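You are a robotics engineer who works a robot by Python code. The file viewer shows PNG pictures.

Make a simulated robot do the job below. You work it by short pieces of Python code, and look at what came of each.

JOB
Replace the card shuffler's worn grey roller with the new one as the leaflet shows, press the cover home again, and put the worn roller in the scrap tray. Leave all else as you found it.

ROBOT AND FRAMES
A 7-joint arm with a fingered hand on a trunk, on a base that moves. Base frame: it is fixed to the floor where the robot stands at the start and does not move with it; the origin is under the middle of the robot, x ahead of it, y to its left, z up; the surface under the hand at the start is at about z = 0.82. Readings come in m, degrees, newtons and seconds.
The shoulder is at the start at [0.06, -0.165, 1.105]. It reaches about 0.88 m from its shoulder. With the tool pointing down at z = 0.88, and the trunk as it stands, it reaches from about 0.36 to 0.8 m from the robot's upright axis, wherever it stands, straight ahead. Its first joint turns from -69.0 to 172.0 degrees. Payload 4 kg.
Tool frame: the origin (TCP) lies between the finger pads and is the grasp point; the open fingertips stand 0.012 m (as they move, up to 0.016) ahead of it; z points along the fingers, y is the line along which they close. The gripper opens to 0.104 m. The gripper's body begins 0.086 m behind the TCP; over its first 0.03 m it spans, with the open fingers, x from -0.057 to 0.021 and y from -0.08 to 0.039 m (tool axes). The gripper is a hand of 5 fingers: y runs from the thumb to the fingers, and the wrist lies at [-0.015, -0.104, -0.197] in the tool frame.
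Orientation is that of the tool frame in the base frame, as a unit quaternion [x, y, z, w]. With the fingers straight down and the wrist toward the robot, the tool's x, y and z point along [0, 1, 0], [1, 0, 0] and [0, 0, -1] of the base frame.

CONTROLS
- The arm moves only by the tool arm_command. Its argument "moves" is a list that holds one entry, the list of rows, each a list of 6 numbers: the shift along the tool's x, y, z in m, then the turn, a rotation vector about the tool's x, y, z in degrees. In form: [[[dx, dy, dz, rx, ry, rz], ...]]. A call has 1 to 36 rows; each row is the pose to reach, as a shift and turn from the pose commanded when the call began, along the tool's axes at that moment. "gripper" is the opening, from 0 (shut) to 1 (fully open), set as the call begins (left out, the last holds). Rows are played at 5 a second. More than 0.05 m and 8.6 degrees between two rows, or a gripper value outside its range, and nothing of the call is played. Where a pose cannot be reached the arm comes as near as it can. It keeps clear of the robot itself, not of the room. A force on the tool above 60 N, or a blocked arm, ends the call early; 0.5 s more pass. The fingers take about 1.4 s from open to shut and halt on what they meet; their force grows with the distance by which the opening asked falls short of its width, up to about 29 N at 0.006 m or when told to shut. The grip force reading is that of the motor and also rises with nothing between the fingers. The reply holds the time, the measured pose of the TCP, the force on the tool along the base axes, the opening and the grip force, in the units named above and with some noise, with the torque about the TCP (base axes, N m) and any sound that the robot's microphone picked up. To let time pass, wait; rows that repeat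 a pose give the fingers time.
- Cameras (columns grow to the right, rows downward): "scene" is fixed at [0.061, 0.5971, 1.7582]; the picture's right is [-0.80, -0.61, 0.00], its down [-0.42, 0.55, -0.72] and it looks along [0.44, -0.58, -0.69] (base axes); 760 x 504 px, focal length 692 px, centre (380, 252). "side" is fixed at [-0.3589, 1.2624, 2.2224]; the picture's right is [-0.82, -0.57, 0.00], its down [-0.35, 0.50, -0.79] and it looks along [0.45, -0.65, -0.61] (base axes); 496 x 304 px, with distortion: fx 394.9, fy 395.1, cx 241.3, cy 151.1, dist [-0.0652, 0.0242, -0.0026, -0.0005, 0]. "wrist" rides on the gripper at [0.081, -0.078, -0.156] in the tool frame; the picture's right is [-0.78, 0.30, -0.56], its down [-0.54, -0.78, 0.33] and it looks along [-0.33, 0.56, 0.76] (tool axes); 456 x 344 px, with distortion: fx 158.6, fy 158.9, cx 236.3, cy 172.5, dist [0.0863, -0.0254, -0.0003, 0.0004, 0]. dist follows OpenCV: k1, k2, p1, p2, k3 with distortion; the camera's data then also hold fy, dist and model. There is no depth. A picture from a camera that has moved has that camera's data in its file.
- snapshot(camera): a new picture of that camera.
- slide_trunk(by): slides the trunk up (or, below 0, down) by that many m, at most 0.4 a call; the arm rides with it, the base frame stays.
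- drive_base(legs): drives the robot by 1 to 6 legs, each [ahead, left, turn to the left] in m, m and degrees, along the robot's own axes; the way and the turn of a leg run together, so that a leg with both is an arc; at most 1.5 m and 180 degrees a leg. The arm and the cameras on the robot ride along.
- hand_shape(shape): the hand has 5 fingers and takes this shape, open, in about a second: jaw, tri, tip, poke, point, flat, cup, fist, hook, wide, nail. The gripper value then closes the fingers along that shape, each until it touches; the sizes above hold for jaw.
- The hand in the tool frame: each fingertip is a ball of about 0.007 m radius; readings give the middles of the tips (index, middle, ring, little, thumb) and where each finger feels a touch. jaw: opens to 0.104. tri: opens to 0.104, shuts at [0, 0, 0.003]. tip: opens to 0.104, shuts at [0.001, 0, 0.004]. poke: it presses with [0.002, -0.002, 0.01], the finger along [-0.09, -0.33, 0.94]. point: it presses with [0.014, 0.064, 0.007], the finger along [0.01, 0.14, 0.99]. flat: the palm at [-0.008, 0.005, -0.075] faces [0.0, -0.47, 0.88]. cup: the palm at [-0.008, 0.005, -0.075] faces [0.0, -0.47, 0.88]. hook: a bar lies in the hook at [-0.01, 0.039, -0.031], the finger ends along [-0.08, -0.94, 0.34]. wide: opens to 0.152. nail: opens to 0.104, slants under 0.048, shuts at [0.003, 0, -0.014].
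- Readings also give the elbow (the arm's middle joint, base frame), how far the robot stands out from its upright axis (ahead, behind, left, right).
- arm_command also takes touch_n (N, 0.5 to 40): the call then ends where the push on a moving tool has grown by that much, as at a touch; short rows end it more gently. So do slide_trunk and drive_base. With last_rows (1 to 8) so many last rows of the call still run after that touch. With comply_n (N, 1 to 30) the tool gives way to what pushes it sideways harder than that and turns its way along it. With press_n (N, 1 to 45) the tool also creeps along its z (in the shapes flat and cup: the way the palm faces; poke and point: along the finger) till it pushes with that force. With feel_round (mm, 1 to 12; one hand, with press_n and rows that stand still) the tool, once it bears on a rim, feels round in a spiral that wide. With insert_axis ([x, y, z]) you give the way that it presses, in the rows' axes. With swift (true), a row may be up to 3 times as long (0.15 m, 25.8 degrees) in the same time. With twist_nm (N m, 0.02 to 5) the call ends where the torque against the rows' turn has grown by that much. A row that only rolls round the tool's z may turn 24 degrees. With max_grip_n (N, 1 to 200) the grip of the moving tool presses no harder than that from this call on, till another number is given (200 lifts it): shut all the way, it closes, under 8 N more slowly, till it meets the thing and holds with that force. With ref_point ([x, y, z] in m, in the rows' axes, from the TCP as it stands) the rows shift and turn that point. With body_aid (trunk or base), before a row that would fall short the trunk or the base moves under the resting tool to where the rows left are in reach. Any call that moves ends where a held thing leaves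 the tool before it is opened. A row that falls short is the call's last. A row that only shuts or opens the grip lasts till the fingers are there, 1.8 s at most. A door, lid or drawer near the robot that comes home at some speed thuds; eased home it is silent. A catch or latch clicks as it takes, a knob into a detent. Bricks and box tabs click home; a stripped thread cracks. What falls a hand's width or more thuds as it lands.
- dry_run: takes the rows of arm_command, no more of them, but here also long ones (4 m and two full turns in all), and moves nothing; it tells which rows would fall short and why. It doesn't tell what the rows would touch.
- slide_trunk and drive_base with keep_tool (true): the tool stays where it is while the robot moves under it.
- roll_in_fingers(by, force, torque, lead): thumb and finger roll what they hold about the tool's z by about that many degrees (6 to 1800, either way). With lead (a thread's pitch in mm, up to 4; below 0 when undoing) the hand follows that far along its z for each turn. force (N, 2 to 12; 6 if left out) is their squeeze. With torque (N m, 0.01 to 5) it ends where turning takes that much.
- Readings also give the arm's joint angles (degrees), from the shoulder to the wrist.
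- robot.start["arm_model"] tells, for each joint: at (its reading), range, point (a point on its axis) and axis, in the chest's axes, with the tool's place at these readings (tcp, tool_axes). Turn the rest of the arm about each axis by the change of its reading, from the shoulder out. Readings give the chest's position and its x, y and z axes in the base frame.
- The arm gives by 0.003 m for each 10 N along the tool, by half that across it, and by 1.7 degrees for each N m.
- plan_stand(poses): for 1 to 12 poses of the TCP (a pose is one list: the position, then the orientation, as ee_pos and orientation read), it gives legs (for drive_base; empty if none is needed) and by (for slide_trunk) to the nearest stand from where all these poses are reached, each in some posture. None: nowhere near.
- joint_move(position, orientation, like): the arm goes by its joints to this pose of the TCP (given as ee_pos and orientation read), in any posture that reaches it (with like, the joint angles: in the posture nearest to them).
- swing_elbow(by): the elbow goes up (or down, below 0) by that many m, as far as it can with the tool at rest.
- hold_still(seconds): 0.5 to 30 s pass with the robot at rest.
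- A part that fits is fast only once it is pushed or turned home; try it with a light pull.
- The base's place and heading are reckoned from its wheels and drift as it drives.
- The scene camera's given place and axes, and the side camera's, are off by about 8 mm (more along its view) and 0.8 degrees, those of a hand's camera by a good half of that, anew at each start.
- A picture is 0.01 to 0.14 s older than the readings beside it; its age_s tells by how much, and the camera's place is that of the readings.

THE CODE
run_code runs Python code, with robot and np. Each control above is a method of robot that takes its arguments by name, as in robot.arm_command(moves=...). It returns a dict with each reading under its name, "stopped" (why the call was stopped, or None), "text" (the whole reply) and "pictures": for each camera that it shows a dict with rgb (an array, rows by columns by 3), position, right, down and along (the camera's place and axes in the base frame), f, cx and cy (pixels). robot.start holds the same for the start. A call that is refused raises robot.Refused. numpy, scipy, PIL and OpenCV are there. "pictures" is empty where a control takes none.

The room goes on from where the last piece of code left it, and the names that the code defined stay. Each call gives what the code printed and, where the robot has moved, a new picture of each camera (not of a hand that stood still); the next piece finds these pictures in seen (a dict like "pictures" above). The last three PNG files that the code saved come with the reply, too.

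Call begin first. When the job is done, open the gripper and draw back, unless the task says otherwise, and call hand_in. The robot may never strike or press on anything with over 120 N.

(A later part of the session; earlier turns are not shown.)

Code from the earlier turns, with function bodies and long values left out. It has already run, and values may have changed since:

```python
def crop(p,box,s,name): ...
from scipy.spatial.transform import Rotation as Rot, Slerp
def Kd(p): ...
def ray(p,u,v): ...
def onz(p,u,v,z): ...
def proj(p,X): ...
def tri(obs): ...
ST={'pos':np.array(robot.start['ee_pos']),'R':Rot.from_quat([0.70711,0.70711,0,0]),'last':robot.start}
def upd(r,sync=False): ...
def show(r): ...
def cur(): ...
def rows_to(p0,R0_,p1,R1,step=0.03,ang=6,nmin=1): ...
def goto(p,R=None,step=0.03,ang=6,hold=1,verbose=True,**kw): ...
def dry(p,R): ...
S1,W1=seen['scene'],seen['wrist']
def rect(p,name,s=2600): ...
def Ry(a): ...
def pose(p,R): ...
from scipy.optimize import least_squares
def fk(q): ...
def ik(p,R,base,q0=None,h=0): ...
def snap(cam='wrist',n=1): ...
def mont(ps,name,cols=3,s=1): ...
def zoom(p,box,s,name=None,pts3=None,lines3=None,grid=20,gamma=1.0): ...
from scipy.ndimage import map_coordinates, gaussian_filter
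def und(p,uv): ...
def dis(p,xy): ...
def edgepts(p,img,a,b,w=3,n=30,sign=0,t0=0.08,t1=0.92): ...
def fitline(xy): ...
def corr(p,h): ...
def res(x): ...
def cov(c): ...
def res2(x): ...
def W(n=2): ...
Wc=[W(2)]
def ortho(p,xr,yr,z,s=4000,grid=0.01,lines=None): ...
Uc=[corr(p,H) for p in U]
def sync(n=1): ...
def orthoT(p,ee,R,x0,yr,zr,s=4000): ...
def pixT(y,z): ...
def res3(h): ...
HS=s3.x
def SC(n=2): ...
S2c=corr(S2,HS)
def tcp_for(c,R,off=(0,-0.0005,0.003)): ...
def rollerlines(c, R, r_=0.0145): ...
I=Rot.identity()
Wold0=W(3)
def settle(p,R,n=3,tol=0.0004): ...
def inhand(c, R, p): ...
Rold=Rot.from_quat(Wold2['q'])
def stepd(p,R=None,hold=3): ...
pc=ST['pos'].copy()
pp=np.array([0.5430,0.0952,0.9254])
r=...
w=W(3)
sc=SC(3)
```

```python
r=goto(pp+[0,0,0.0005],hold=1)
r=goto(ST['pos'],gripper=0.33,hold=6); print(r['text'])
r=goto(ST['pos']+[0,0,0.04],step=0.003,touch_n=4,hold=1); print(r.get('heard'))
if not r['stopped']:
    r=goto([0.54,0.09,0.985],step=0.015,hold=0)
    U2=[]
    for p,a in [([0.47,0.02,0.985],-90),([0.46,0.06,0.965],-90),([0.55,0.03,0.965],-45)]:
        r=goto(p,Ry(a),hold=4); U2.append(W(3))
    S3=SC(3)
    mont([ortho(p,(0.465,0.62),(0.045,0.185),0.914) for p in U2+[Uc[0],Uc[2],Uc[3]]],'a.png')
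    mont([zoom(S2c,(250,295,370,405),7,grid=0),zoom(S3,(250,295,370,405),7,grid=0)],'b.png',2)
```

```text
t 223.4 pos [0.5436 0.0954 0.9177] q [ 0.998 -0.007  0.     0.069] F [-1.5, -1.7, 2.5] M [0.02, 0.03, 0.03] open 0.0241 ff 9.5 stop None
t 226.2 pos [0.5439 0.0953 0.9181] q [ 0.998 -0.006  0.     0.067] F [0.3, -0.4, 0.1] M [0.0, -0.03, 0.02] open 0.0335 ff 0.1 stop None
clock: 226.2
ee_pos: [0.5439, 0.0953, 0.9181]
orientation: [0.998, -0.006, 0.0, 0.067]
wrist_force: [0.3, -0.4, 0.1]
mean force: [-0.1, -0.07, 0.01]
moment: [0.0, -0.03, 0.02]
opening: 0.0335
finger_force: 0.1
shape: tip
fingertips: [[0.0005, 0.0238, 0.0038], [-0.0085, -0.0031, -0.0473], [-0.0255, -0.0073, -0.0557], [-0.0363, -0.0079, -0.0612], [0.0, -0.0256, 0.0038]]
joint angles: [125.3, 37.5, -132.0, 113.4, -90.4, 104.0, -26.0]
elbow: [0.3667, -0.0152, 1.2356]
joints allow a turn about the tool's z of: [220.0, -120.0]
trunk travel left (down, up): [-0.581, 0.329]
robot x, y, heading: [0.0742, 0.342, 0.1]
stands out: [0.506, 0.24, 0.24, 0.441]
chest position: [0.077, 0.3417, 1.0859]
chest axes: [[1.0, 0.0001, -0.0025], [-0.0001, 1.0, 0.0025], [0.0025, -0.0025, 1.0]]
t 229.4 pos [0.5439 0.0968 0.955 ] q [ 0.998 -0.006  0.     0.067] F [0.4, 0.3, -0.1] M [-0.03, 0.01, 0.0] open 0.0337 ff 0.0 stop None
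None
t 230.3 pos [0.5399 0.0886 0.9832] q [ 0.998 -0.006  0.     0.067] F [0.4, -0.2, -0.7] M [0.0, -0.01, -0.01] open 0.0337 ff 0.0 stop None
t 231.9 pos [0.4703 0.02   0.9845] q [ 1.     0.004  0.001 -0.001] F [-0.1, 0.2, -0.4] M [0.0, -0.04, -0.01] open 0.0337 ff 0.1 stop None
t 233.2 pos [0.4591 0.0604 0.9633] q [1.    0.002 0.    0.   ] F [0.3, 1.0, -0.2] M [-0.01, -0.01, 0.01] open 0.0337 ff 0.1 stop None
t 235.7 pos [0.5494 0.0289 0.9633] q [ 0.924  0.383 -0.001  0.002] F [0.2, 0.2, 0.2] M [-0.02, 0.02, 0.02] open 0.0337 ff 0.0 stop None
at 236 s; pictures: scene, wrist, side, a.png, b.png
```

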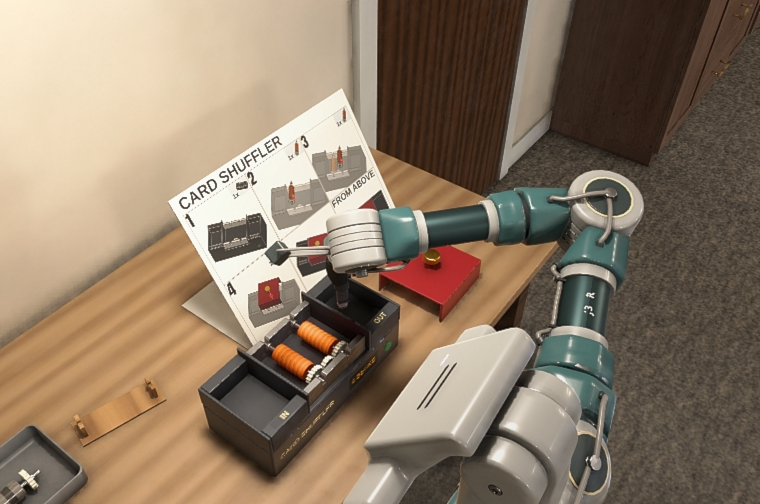

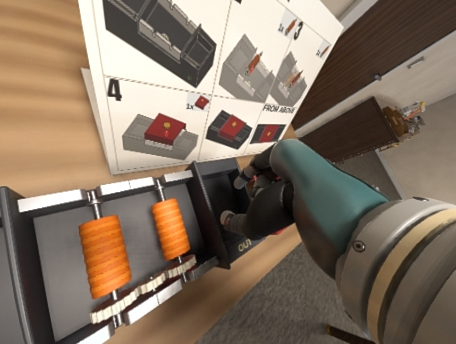

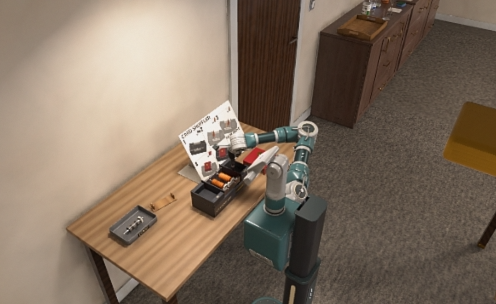

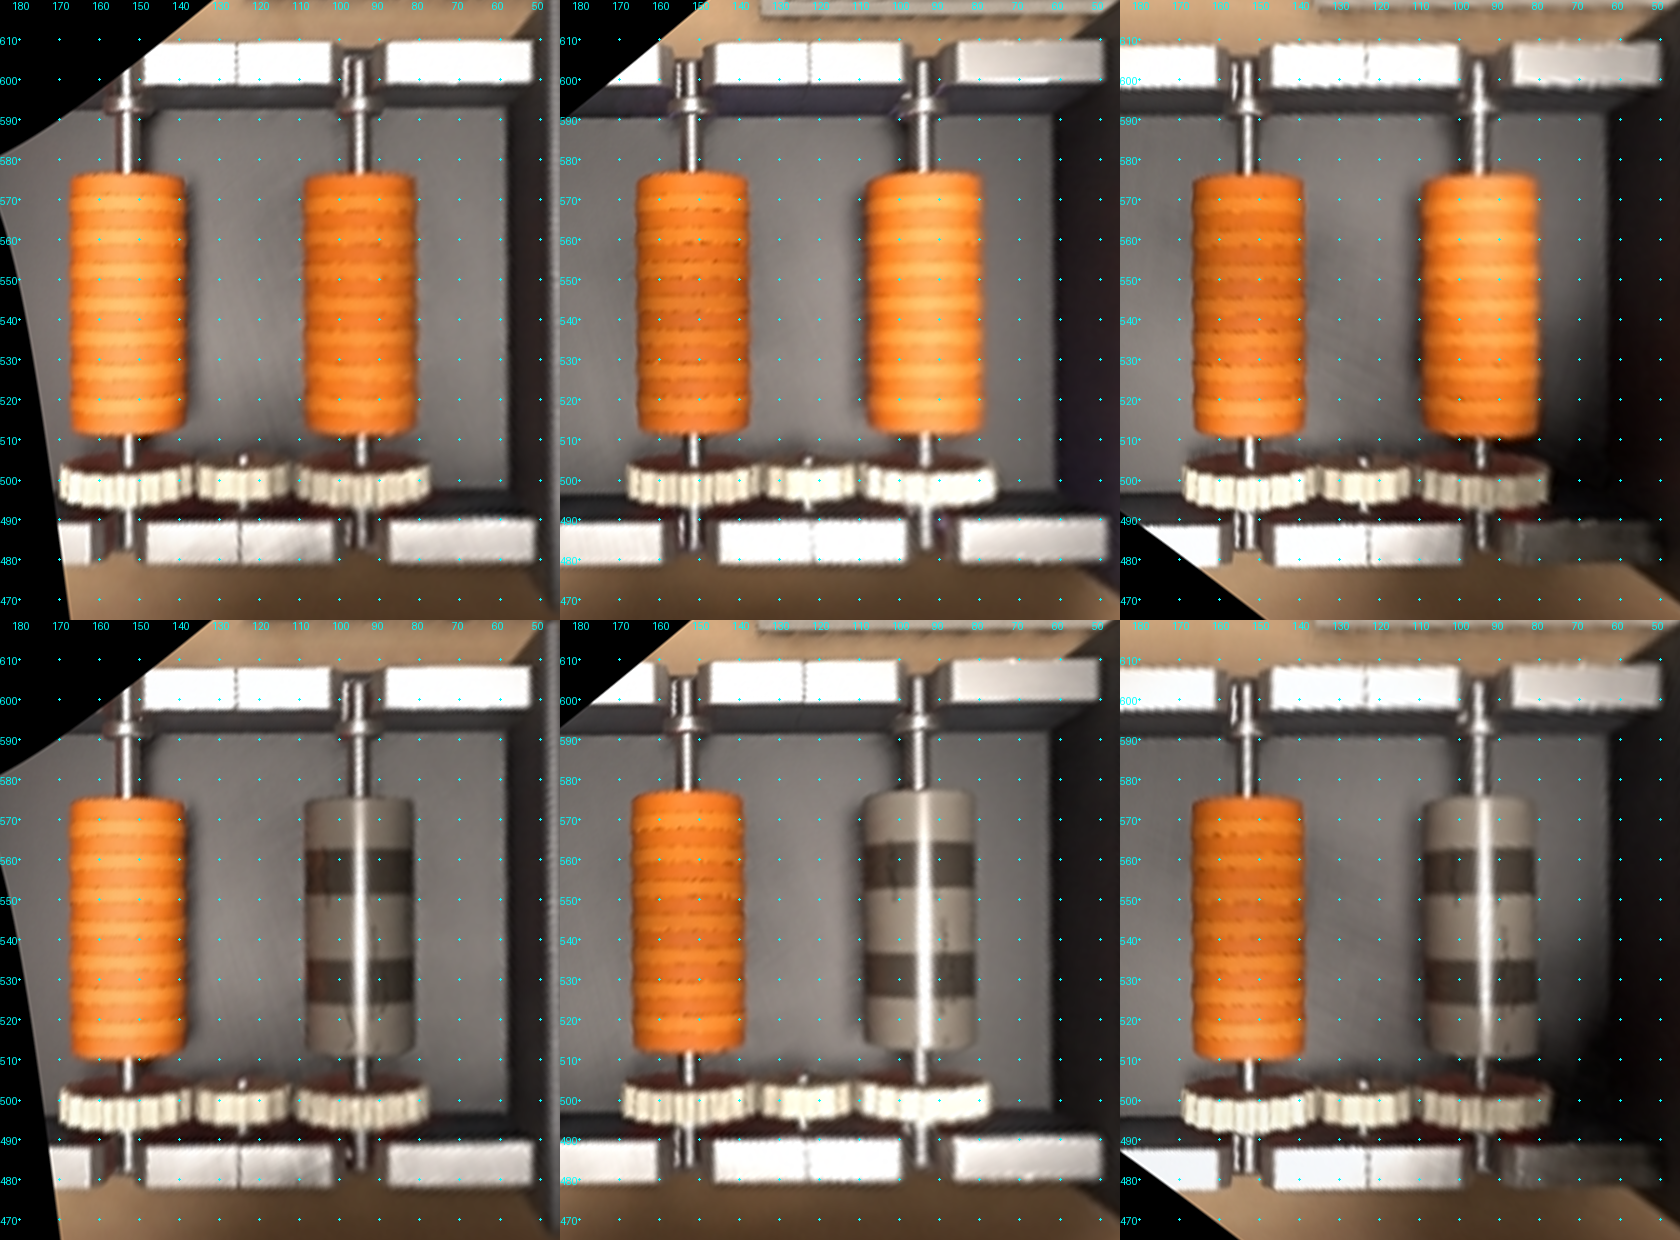

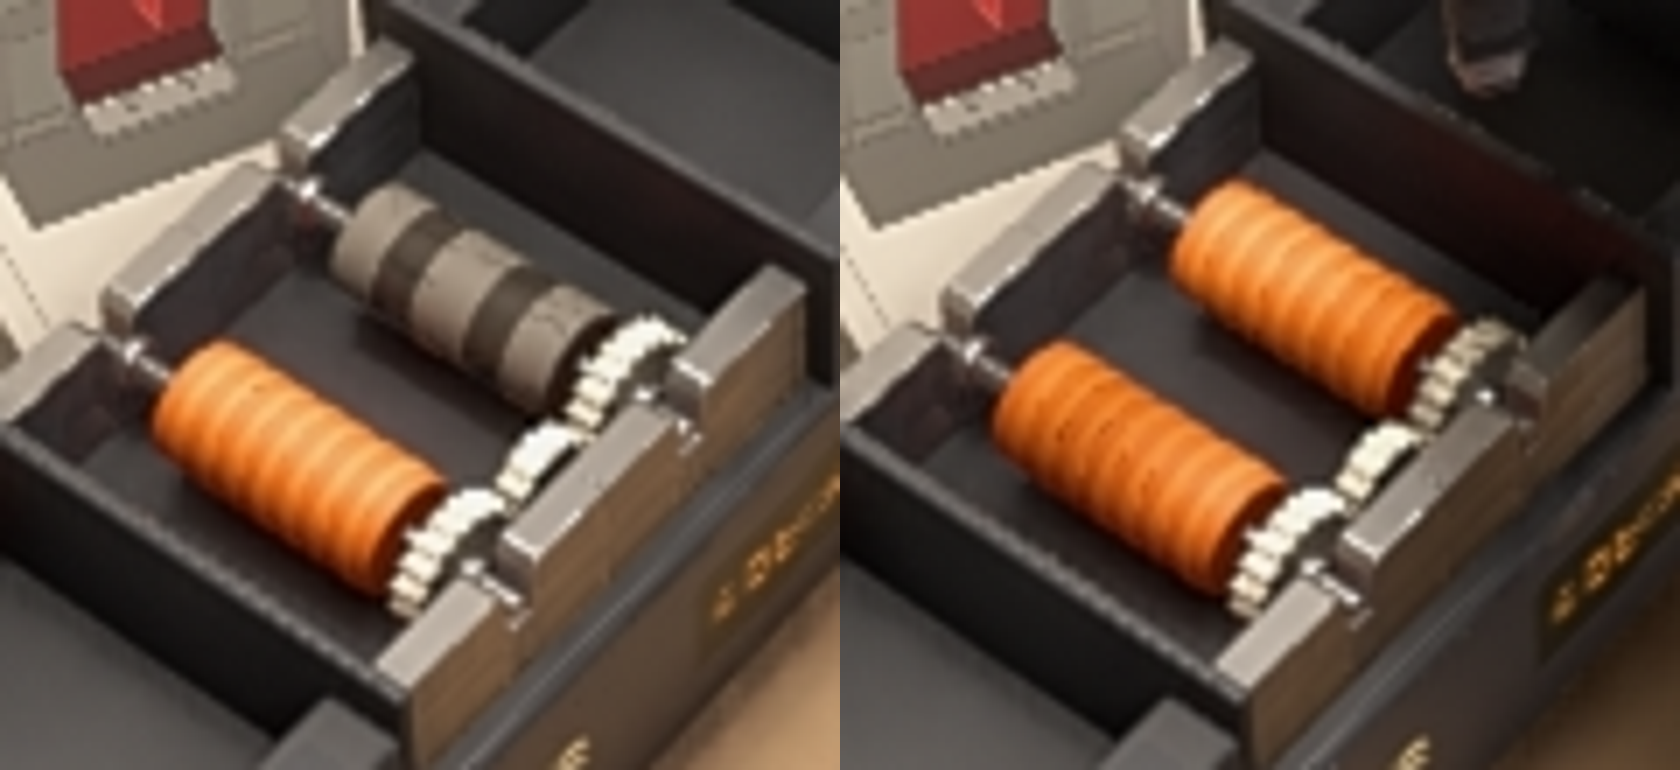

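```python
r=goto([0.53,-0.02,1.0],Ry(-85),hold=0)
r=robot.hand_shape(shape='tri'); ST['last']=r
Wc2=[]
for p,a in [([0.47,-0.25,0.94],-88),([0.53,-0.24,0.94],-60)]:
    r=goto([p[0],p[1],0.99],Ry(a),hold=0)
    r=goto(p,Ry(a),hold=4,gripper=0.6); Wc2.append(W(3))
    if a==-88: r=goto([p[0],p[1],0.97],Ry(a),hold=0)
mont([ortho(p,(0.43,0.60),(-0.27,-0.09),0.866,s=3300) for p in Wc+Wc2+[corr(seen['scene'],HS),S3]],'a.png')
```

```text
t 237.6 pos [ 0.5307 -0.0202  0.9982] q [ 0.999  0.045  0.001 -0.001] F [0.1, -0.1, -0.4] M [0.02, 0.0, 0.01] open 0.0337 ff 0.1 stop None
t 240.9 pos [ 0.4723 -0.2519  0.9884] q [ 1.     0.019  0.    -0.002] F [0.4, 0.0, 1.1] M [0.0, 0.01, -0.04] open 0.0964 ff 0.0 stop None
t 242.7 pos [ 0.4706 -0.2513  0.9378] q [ 1.     0.019  0.    -0.002] F [0.3, -0.4, -0.3] M [0.02, -0.01, 0.01] open 0.0633 ff 0.1 stop None
t 243.6 pos [ 0.4698 -0.2512  0.9687] q [ 1.     0.019  0.    -0.002] F [0.1, 0.3, 0.2] M [0.02, 0.0, 0.03] open 0.0636 ff 0.0 stop None
t 245.1 pos [ 0.5307 -0.2404  0.9889] q [ 0.966  0.259  0.    -0.002] F [-0.5, 0.2, -0.3] M [-0.01, 0.0, -0.01] open 0.0636 ff 0.1 stop None
t 246.3 pos [ 0.5307 -0.2406  0.9385] q [ 0.966  0.259  0.    -0.002] F [0.1, -0.1, 0.5] M [-0.01, 0.0, -0.02] open 0.0636 ff 0.0 stop None
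at 246 s; pictures: scene, wrist, side, a.png
```

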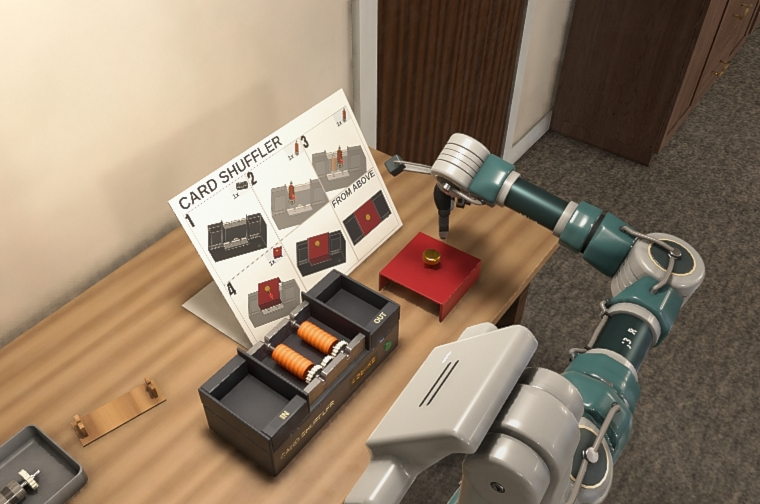

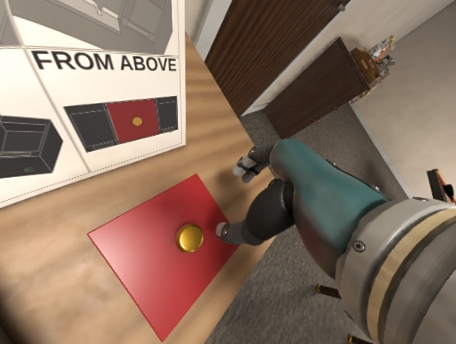

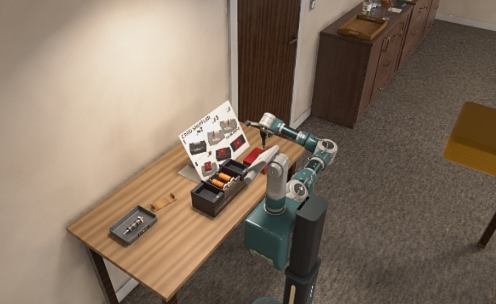

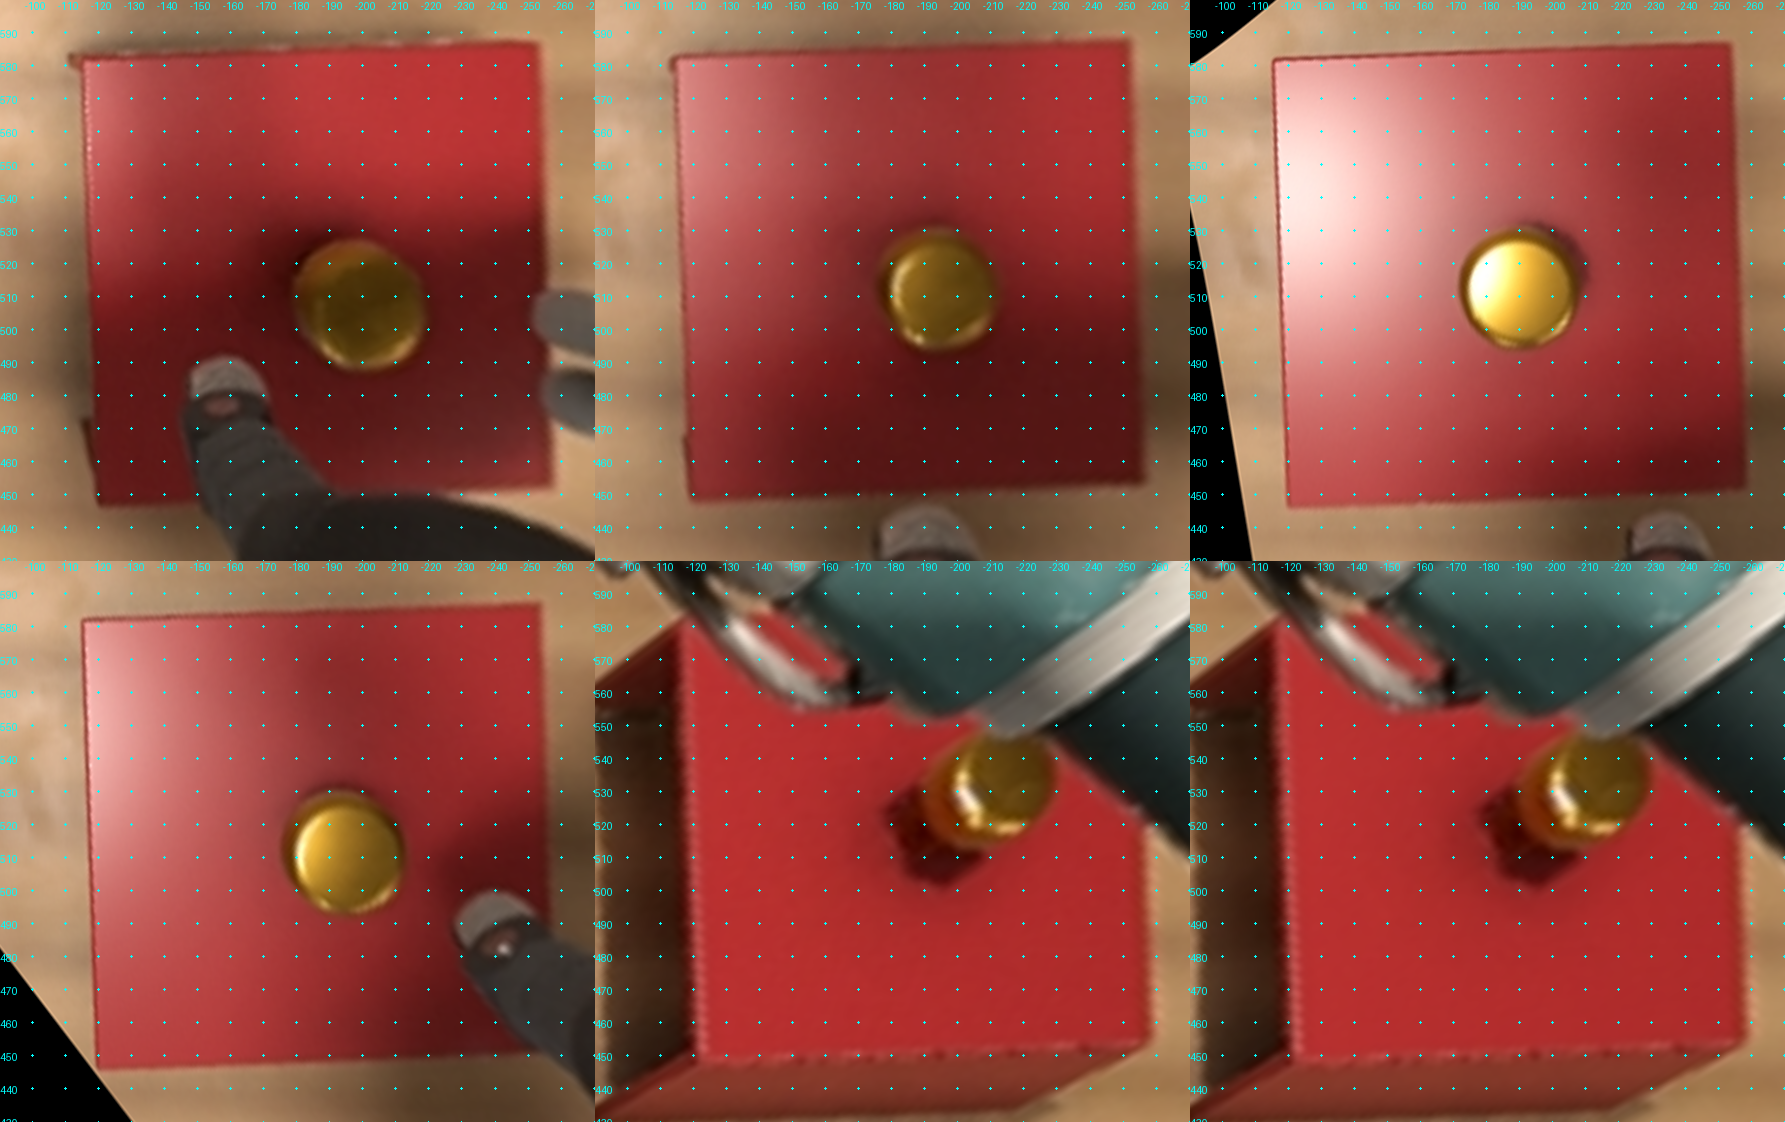

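```python
Rk=Ry(-88)
K=np.array([0.5172,-0.1868,0.8950])
r=goto([0.517,-0.187,0.94],Rk,step=0.015,gripper=0.45,hold=2)
r=goto(K+[0,0,0.025],Rk,step=0.01,hold=2)
r=goto(K,Rk,step=0.004,touch_n=3,hold=3)
e=K-cur()[0]; print(e)
r=goto(ST['pos']+e*0.8,hold=3); print(r['fingertips'])
w0=W(2)
r=goto(ST['pos'],gripper=0.0,max_grip_n=12,hold=7); print(r['text'])
w=W(3); sc=SC(2)
mont([zoom(w0,(130,110,290,300),4),zoom(w,(130,110,290,300),4),zoom(sc,(360,170,520,360),4)],'a.png',3)
```

```text
t 247.9 pos [ 0.5183 -0.1875  0.9391] q [1.    0.018 0.002 0.002] F [0.0, 0.6, -0.6] M [0.01, 0.02, 0.03] open 0.0472 ff 0.2 stop None
t 248.9 pos [ 0.5178 -0.1874  0.9192] q [1.    0.018 0.002 0.001] F [0.2, -0.6, -0.4] M [-0.01, 0.0, 0.02] open 0.0474 ff 0.0 stop None
t 251.1 pos [ 0.5185 -0.1877  0.8937] q [1.    0.018 0.002 0.002] F [0.2, 0.1, 1.1] M [0.02, 0.0, -0.01] open 0.0474 ff 0.1 stop None
[-0.0013  0.0009  0.0013]
t 252.0 pos [ 0.5187 -0.1879  0.8937] q [1.    0.018 0.002 0.001] F [-0.3, -0.4, 0.4] M [0.01, 0.0, 0.02] open 0.0474 ff 0.0 stop None
[[0.0093, 0.0318, 0.0042], [-0.0087, 0.0306, 0.0033], [-0.0248, -0.0073, -0.0548], [-0.0354, -0.0083, -0.0605], [0.0, -0.03, 0.0028]]
t 254.9 pos [ 0.5187 -0.1878  0.8939] q [1.    0.019 0.001 0.002] F [1.1, -0.2, 0.4] M [-0.02, 0.0, 0.0] open 0.025 ff 11.4 stop None
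clock: 254.9
ee_pos: [0.5187, -0.1878, 0.8939]
orientation: [1.0, 0.019, 0.001, 0.002]
wrist_force: [1.1, -0.2, 0.4]
mean force: [0.12, 0.24, 0.2]
moment: [-0.02, 0.0, 0.0]
opening: 0.025
finger_force: 11.4
shape: tri
fingertips: [[0.0092, 0.0195, 0.0027], [-0.0091, 0.0165, 0.0039], [-0.0249, -0.0057, -0.0656], [-0.0373, -0.0065, -0.0699], [-0.0004, -0.0213, 0.0033]]
touch: [[0.0065, 0.0149, 0.0036], [-0.0063, 0.013, 0.0044], -, -, [0.0009, -0.0148, 0.0045]]
joint angles: [114.9, 84.2, -116.5, 102.5, -124.2, 97.3, -76.1]
elbow: [0.1867, -0.1571, 1.1045]
joints allow a turn about the tool's z of: [270.0, -80.0]
trunk travel left (down, up): [-0.587, 0.323]
robot x, y, heading: [0.0742, 0.342, 0.1]
stands out: [0.471, 0.24, 0.24, 0.589]
chest position: [0.076, 0.34, 1.0913]
chest axes: [[1.0, 0.0001, -0.0015], [-0.0001, 1.0, 0.004], [0.0015, -0.004, 1.0]]
at 255 s; pictures: scene, wrist, side, a.png
```

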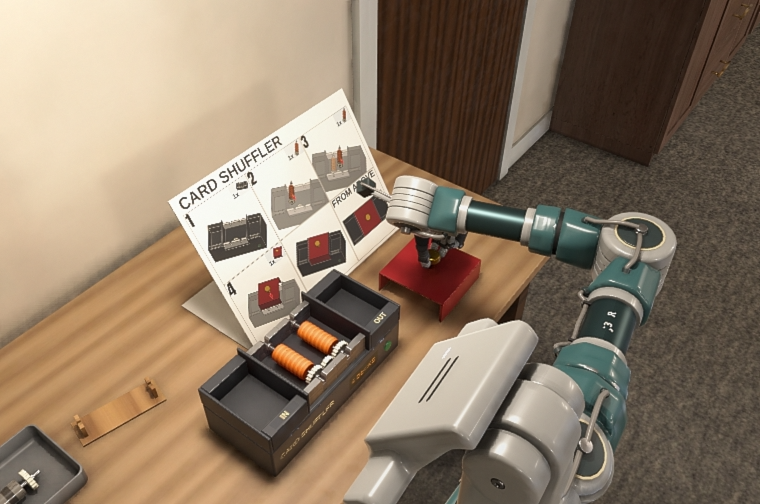

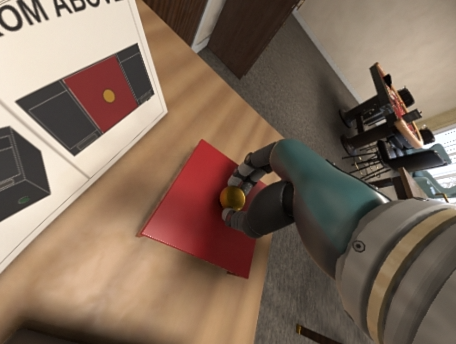

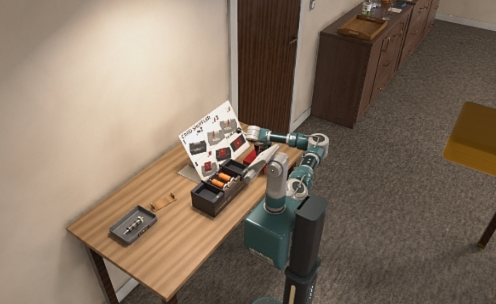

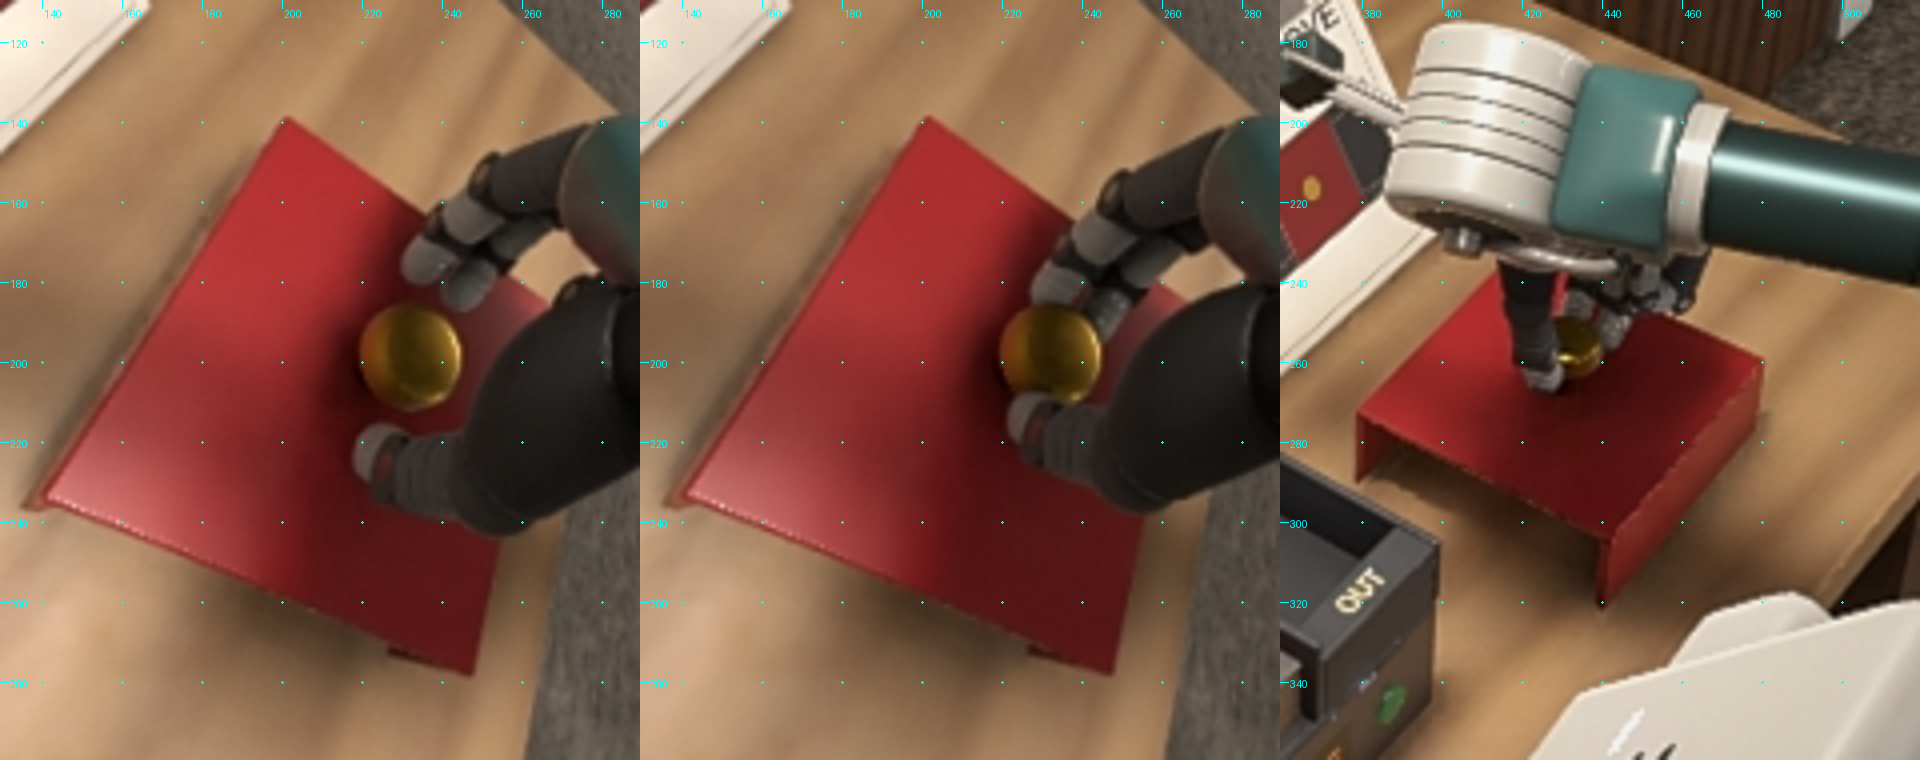

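```python
Wtab=w
r=goto(ST['pos']+[0,0,0.015],step=0.003,hold=4); print(r['text'])
w=W(3); sc=SC(2)
mont([zoom(Wtab,(130,110,290,300),4),zoom(w,(130,110,290,300),4),zoom(sc,(360,170,520,360),4)],'a.png',3)
```

```text
t 257.1 pos [ 0.5177 -0.1875  0.9083] q [1.    0.019 0.    0.001] F [0.7, 0.1, -2.1] M [-0.03, 0.03, 0.03] open 0.0243 ff 12.4 stop None
clock: 257.1
ee_pos: [0.5177, -0.1875, 0.9083]
orientation: [1.0, 0.019, 0.0, 0.001]
wrist_force: [0.7, 0.1, -2.1]
mean force: [-0.01, 0.08, -1.61]
moment: [-0.03, 0.03, 0.03]
opening: 0.0243
finger_force: 12.4
shape: tri
fingertips: [[0.0094, 0.0191, 0.0042], [-0.009, 0.0173, 0.003], [-0.0256, -0.0031, -0.0652], [-0.0373, -0.0065, -0.0699], [0.0002, -0.0202, 0.0024]]
touch: [[0.0064, 0.0148, 0.0046], [-0.0068, 0.0131, 0.0036], -, -, [0.0009, -0.0142, 0.0048]]
joint angles: [116.0, 84.2, -115.0, 102.5, -123.7, 99.5, -77.6]
elbow: [0.1841, -0.1549, 1.1064]
joints allow a turn about the tool's z of: [270.0, -80.0]
trunk travel left (down, up): [-0.587, 0.323]
robot x, y, heading: [0.0742, 0.342, 0.1]
stands out: [0.47, 0.24, 0.24, 0.589]
chest position: [0.0762, 0.3397, 1.0913]
chest axes: [[1.0, 0.0001, -0.0017], [-0.0001, 1.0, 0.0044], [0.0017, -0.0044, 1.0]]
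at 257 s; pictures: scene, wrist, side, a.png
```

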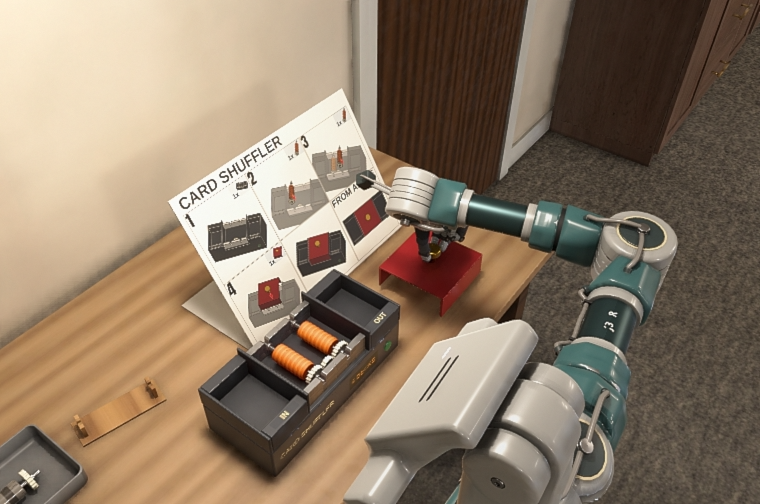

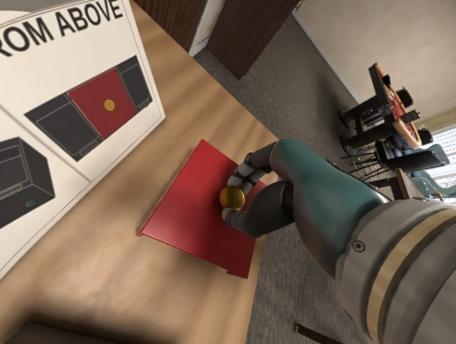

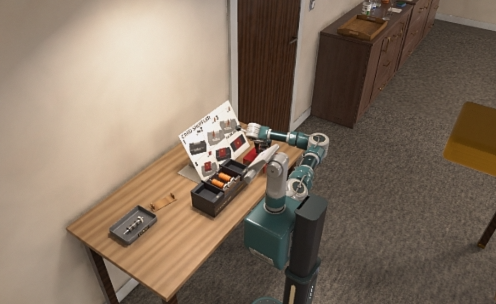

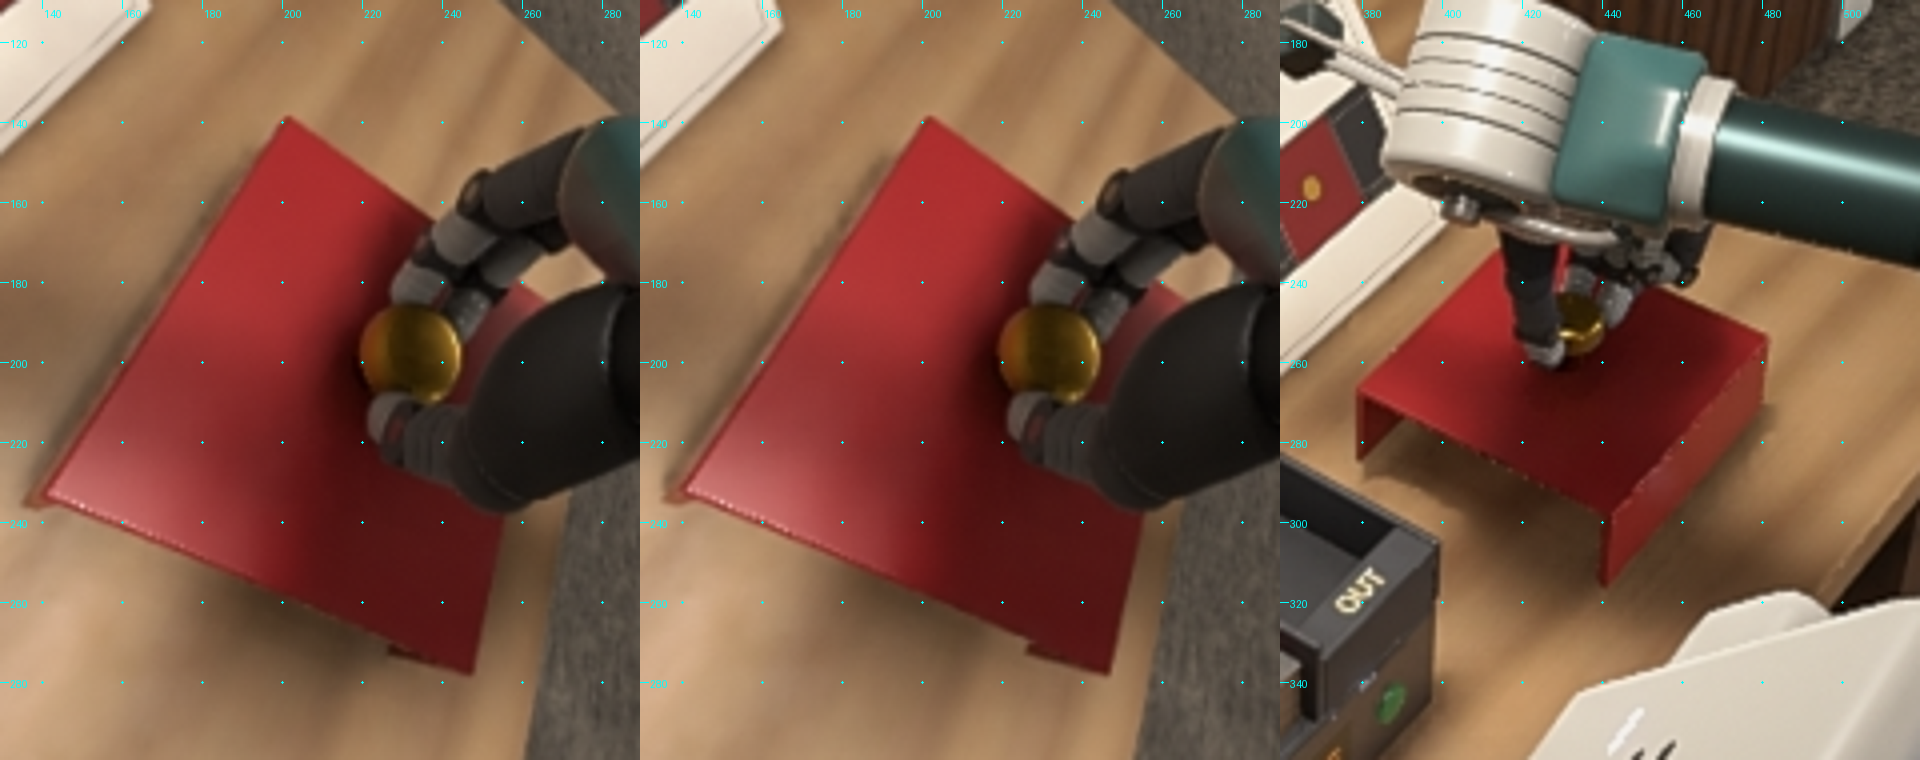

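```python
r=goto([0.517,-0.187,1.045],step=0.012,hold=0)
r=goto([0.5447,0.1228,1.045],Ry(-90),step=0.012,hold=1)
r=goto([0.5447,0.1228,1.022],Ry(-90),step=0.005,touch_n=3,hold=3)
w=W(3); sc=SC(3)
def coverlines(c,R,hx=0.0675,hy=0.0695,hs=0.046):
    P_=lambda x,y,z: np.array(c)+R.apply([x*hx,y*hy,z])
    L=[[P_(-1,1,0),P_(-1,-1,0),P_(1,-1,0),P_(1,1,0),P_(-1,1,0)]]
    for sx in (-1,1): L.append([P_(sx,1,0),P_(sx,1,-hs),P_(sx,-1,-hs),P_(sx,-1,0)])
    return L
tgt=np.array([0.5435,0.1238,w['ee'][2]-0.0275])
mont([zoom(w,(120,115,280,300),5,gamma=0.7,lines3=coverlines(tgt,I)),zoom(sc,(220,235,380,420),5,gamma=0.7,lines3=coverlines(tgt,I))],'a.png',2)
```

```text
t 259.9 pos [ 0.5183 -0.1873  1.0439] q [1.    0.018 0.001 0.   ] F [0.6, -0.5, -2.2] M [0.02, 0.02, 0.03] open 0.024 ff 12.1 stop None
t 265.5 pos [0.5446 0.1224 1.0431] q [ 1.     0.002  0.002 -0.001] F [-0.1, -0.3, -1.9] M [0.01, 0.04, 0.04] open 0.024 ff 11.6 stop None
t 267.3 pos [0.5447 0.1225 1.0216] q [ 1.     0.002  0.002 -0.001] F [0.0, -0.5, -2.2] M [-0.02, -0.01, 0.0] open 0.0235 ff 11.7 stop None
at 267 s; pictures: scene, wrist, side, a.png
```

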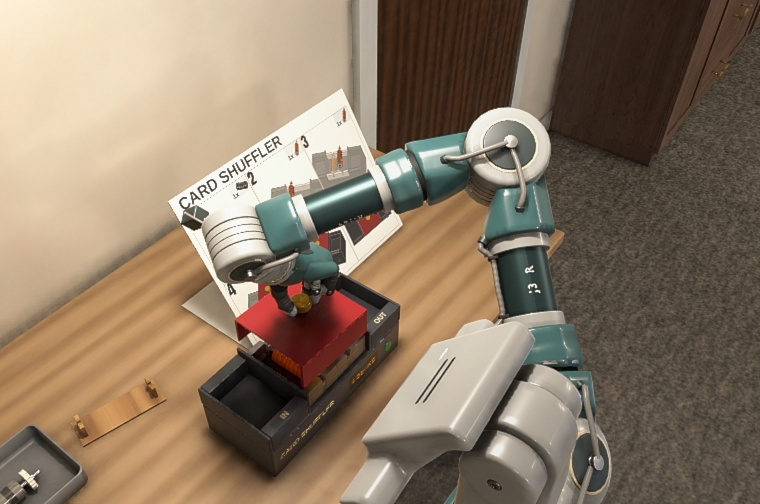

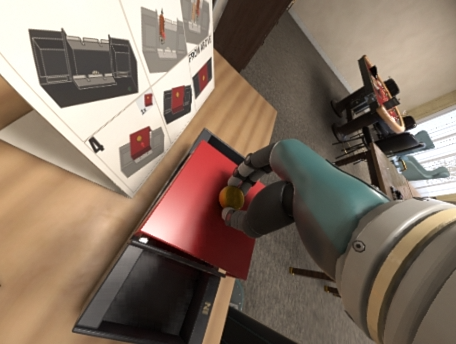

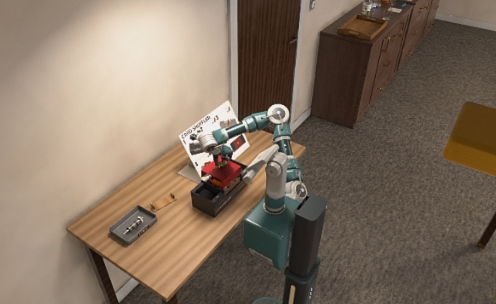

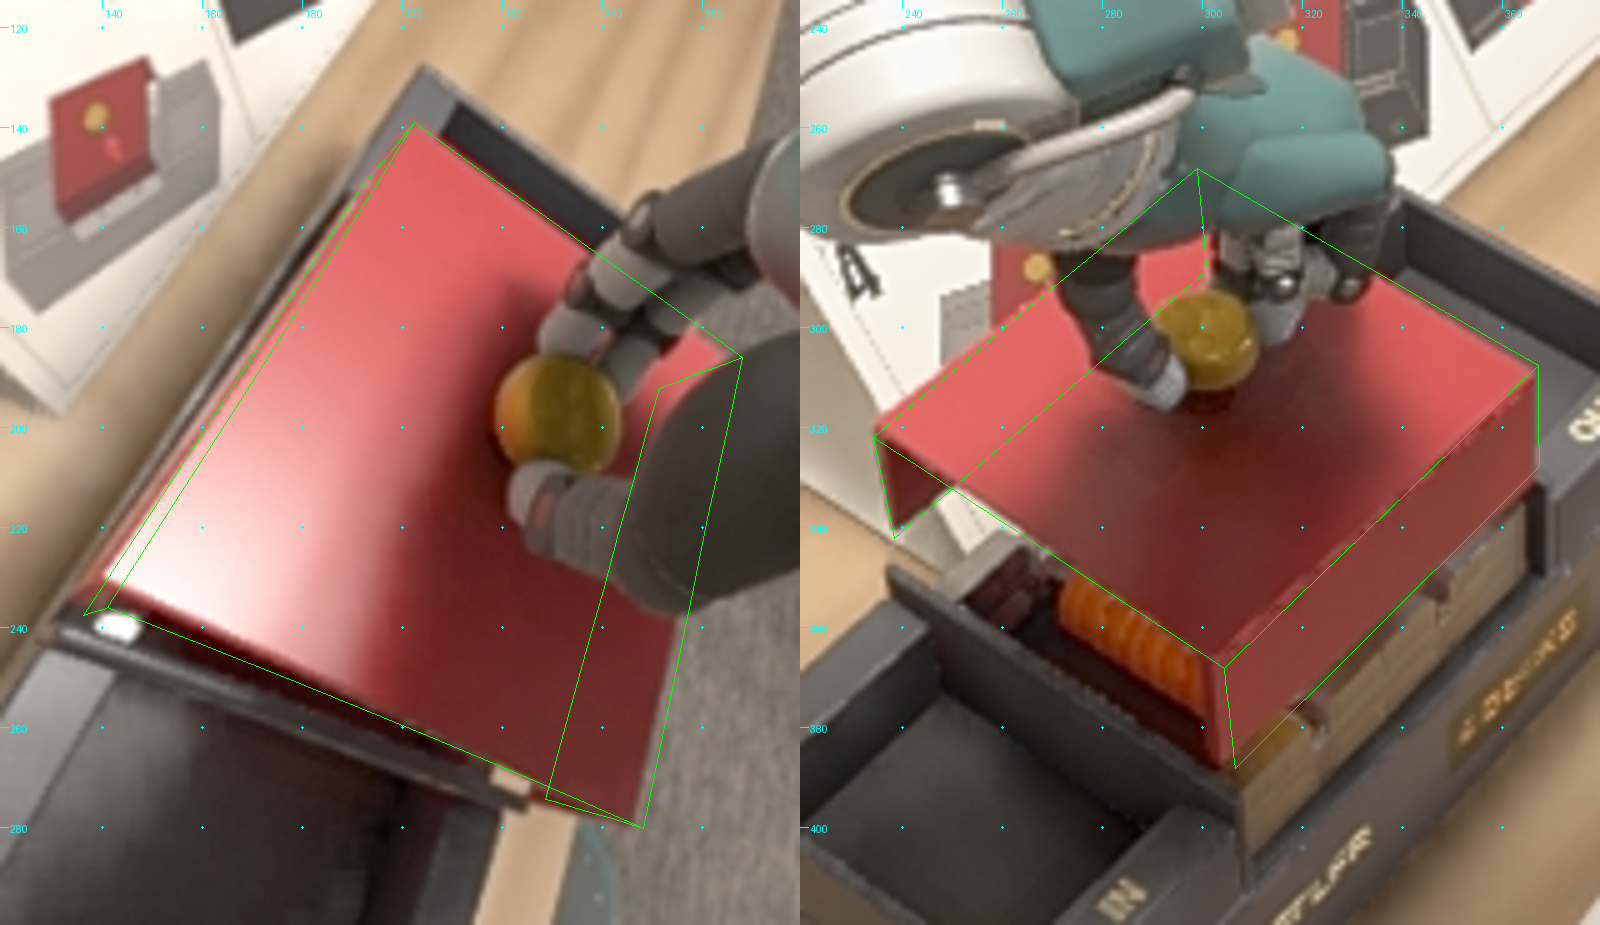

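```python
hx,hy,hs=0.0675,0.0693,0.046
EW=[((1,1,0),(1,-1,0),0.05,0.95),((1,1,0),(-1,1,0),0.05,0.75),((1,-1,0),(-1,-1,0),0.05,0.42),((-1,1,0),(-1,-1,0),0.04,0.25)]
ES=[((1,1,0),(1,-1,0),0.04,0.3),((1,1,0),(-1,1,0),0.1,0.6),((1,-1,0),(-1,-1,0),0.65,0.95),((-1,1,0),(-1,-1,0),0.6,0.95),((-1,1,1),(-1,-1,1),0.1,0.9),((-1,-1,0),(-1,-1,1),0.2,0.8),((1,1,0),(1,1,1),0.2,0.8)]
def cpt(x,s): return x[:3]+Rot.from_rotvec(x[3:]).apply([s[0]*hx,s[1]*hy,-s[2]*hs])
def fitcover(views,x0,win=(4,2,1.5),fixflat=False):
    x=np.array(x0,float)
    for wn in win:
        D=[]
        for p,E,wt in views:
            a=p['rgb'].astype(float); img=gaussian_filter(a[...,0]-0.5*a[...,1],0.5)
            for A,B,t0,t1 in E:
                uv=proj(p,[cpt(x,A),cpt(x,B)]); e,g=edgepts(p,img,uv[0],uv[1],w=wn,n=14,t0=t0,t1=t1)
                if len(e): D.append((p,A,B,und(p,e),wt,e))
        def f(x):
            o=[]
            for p,A,B,e,wt,_ in D:
                C=(np.array([cpt(x,A),cpt(x,B)])-p['position'])@np.array([p['right'],p['down'],p['along']]).T
                l=np.cross(C[0],C[1]); l/=np.linalg.norm(l[:2]); o.append((e@l[:2]+l[2])*p['f']*wt)
            o.append(x[3:5]*(1e4 if fixflat else 20))
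            return np.concatenate(o)
        s=least_squares(f,x,loss='soft_l1',f_scale=0.3,x_scale=0.001); x=s.x
    print('c',x[:3],'rot',np.degrees(x[3:]),'rms',np.sqrt(np.mean(s.fun**2)))
    return x,D
print('seated, scene'); xs,_=fitcover([(corr(S1,HS),ES[:4],1)],[0.5433,0.124,0.938,0,0,0],win=(2,1.5),fixflat=True)
print('table, wrist'); xt,_=fitcover([(Wtab,EW,1)],[0.5169,-0.1865,0.8665,0,0,0.036],win=(2,1.5))
print('now wrist'); xw,_=fitcover([(w,EW,1)],np.r_[tgt,0,0,-0.02])
print('now both'); xb,D=fitcover([(w,EW,1),(sc,ES,1)],xw,win=(2,1.5))
mont([zoom(w,(120,115,280,300),5,gamma=0.7,lines3=coverlines(xb[:3],Rot.from_rotvec(xb[3:]))),zoom(sc,(220,235,380,420),5,gamma=0.7,lines3=coverlines(xb[:3],Rot.from_rotvec(xb[3:])))],'a.png',2)
```

```text
seated, scene
c [0.5478 0.1187 0.9298] rot [-0.      0.      0.8202] rms 0.4938718206902378
table, wrist
c [ 0.5163 -0.1869  0.8648] rot [ 2.5821 -1.884   1.6902] rms 0.45358268223661596
now wrist
c [0.5453 0.1238 0.9954] rot [ 2.5812 -0.0109 -2.0694] rms 0.43640224501009967
now both
c [0.5448 0.1235 0.9945] rot [ 1.5346  1.3403 -2.3171] rms 0.42628852231352987
at 267 s; pictures: a.png
```

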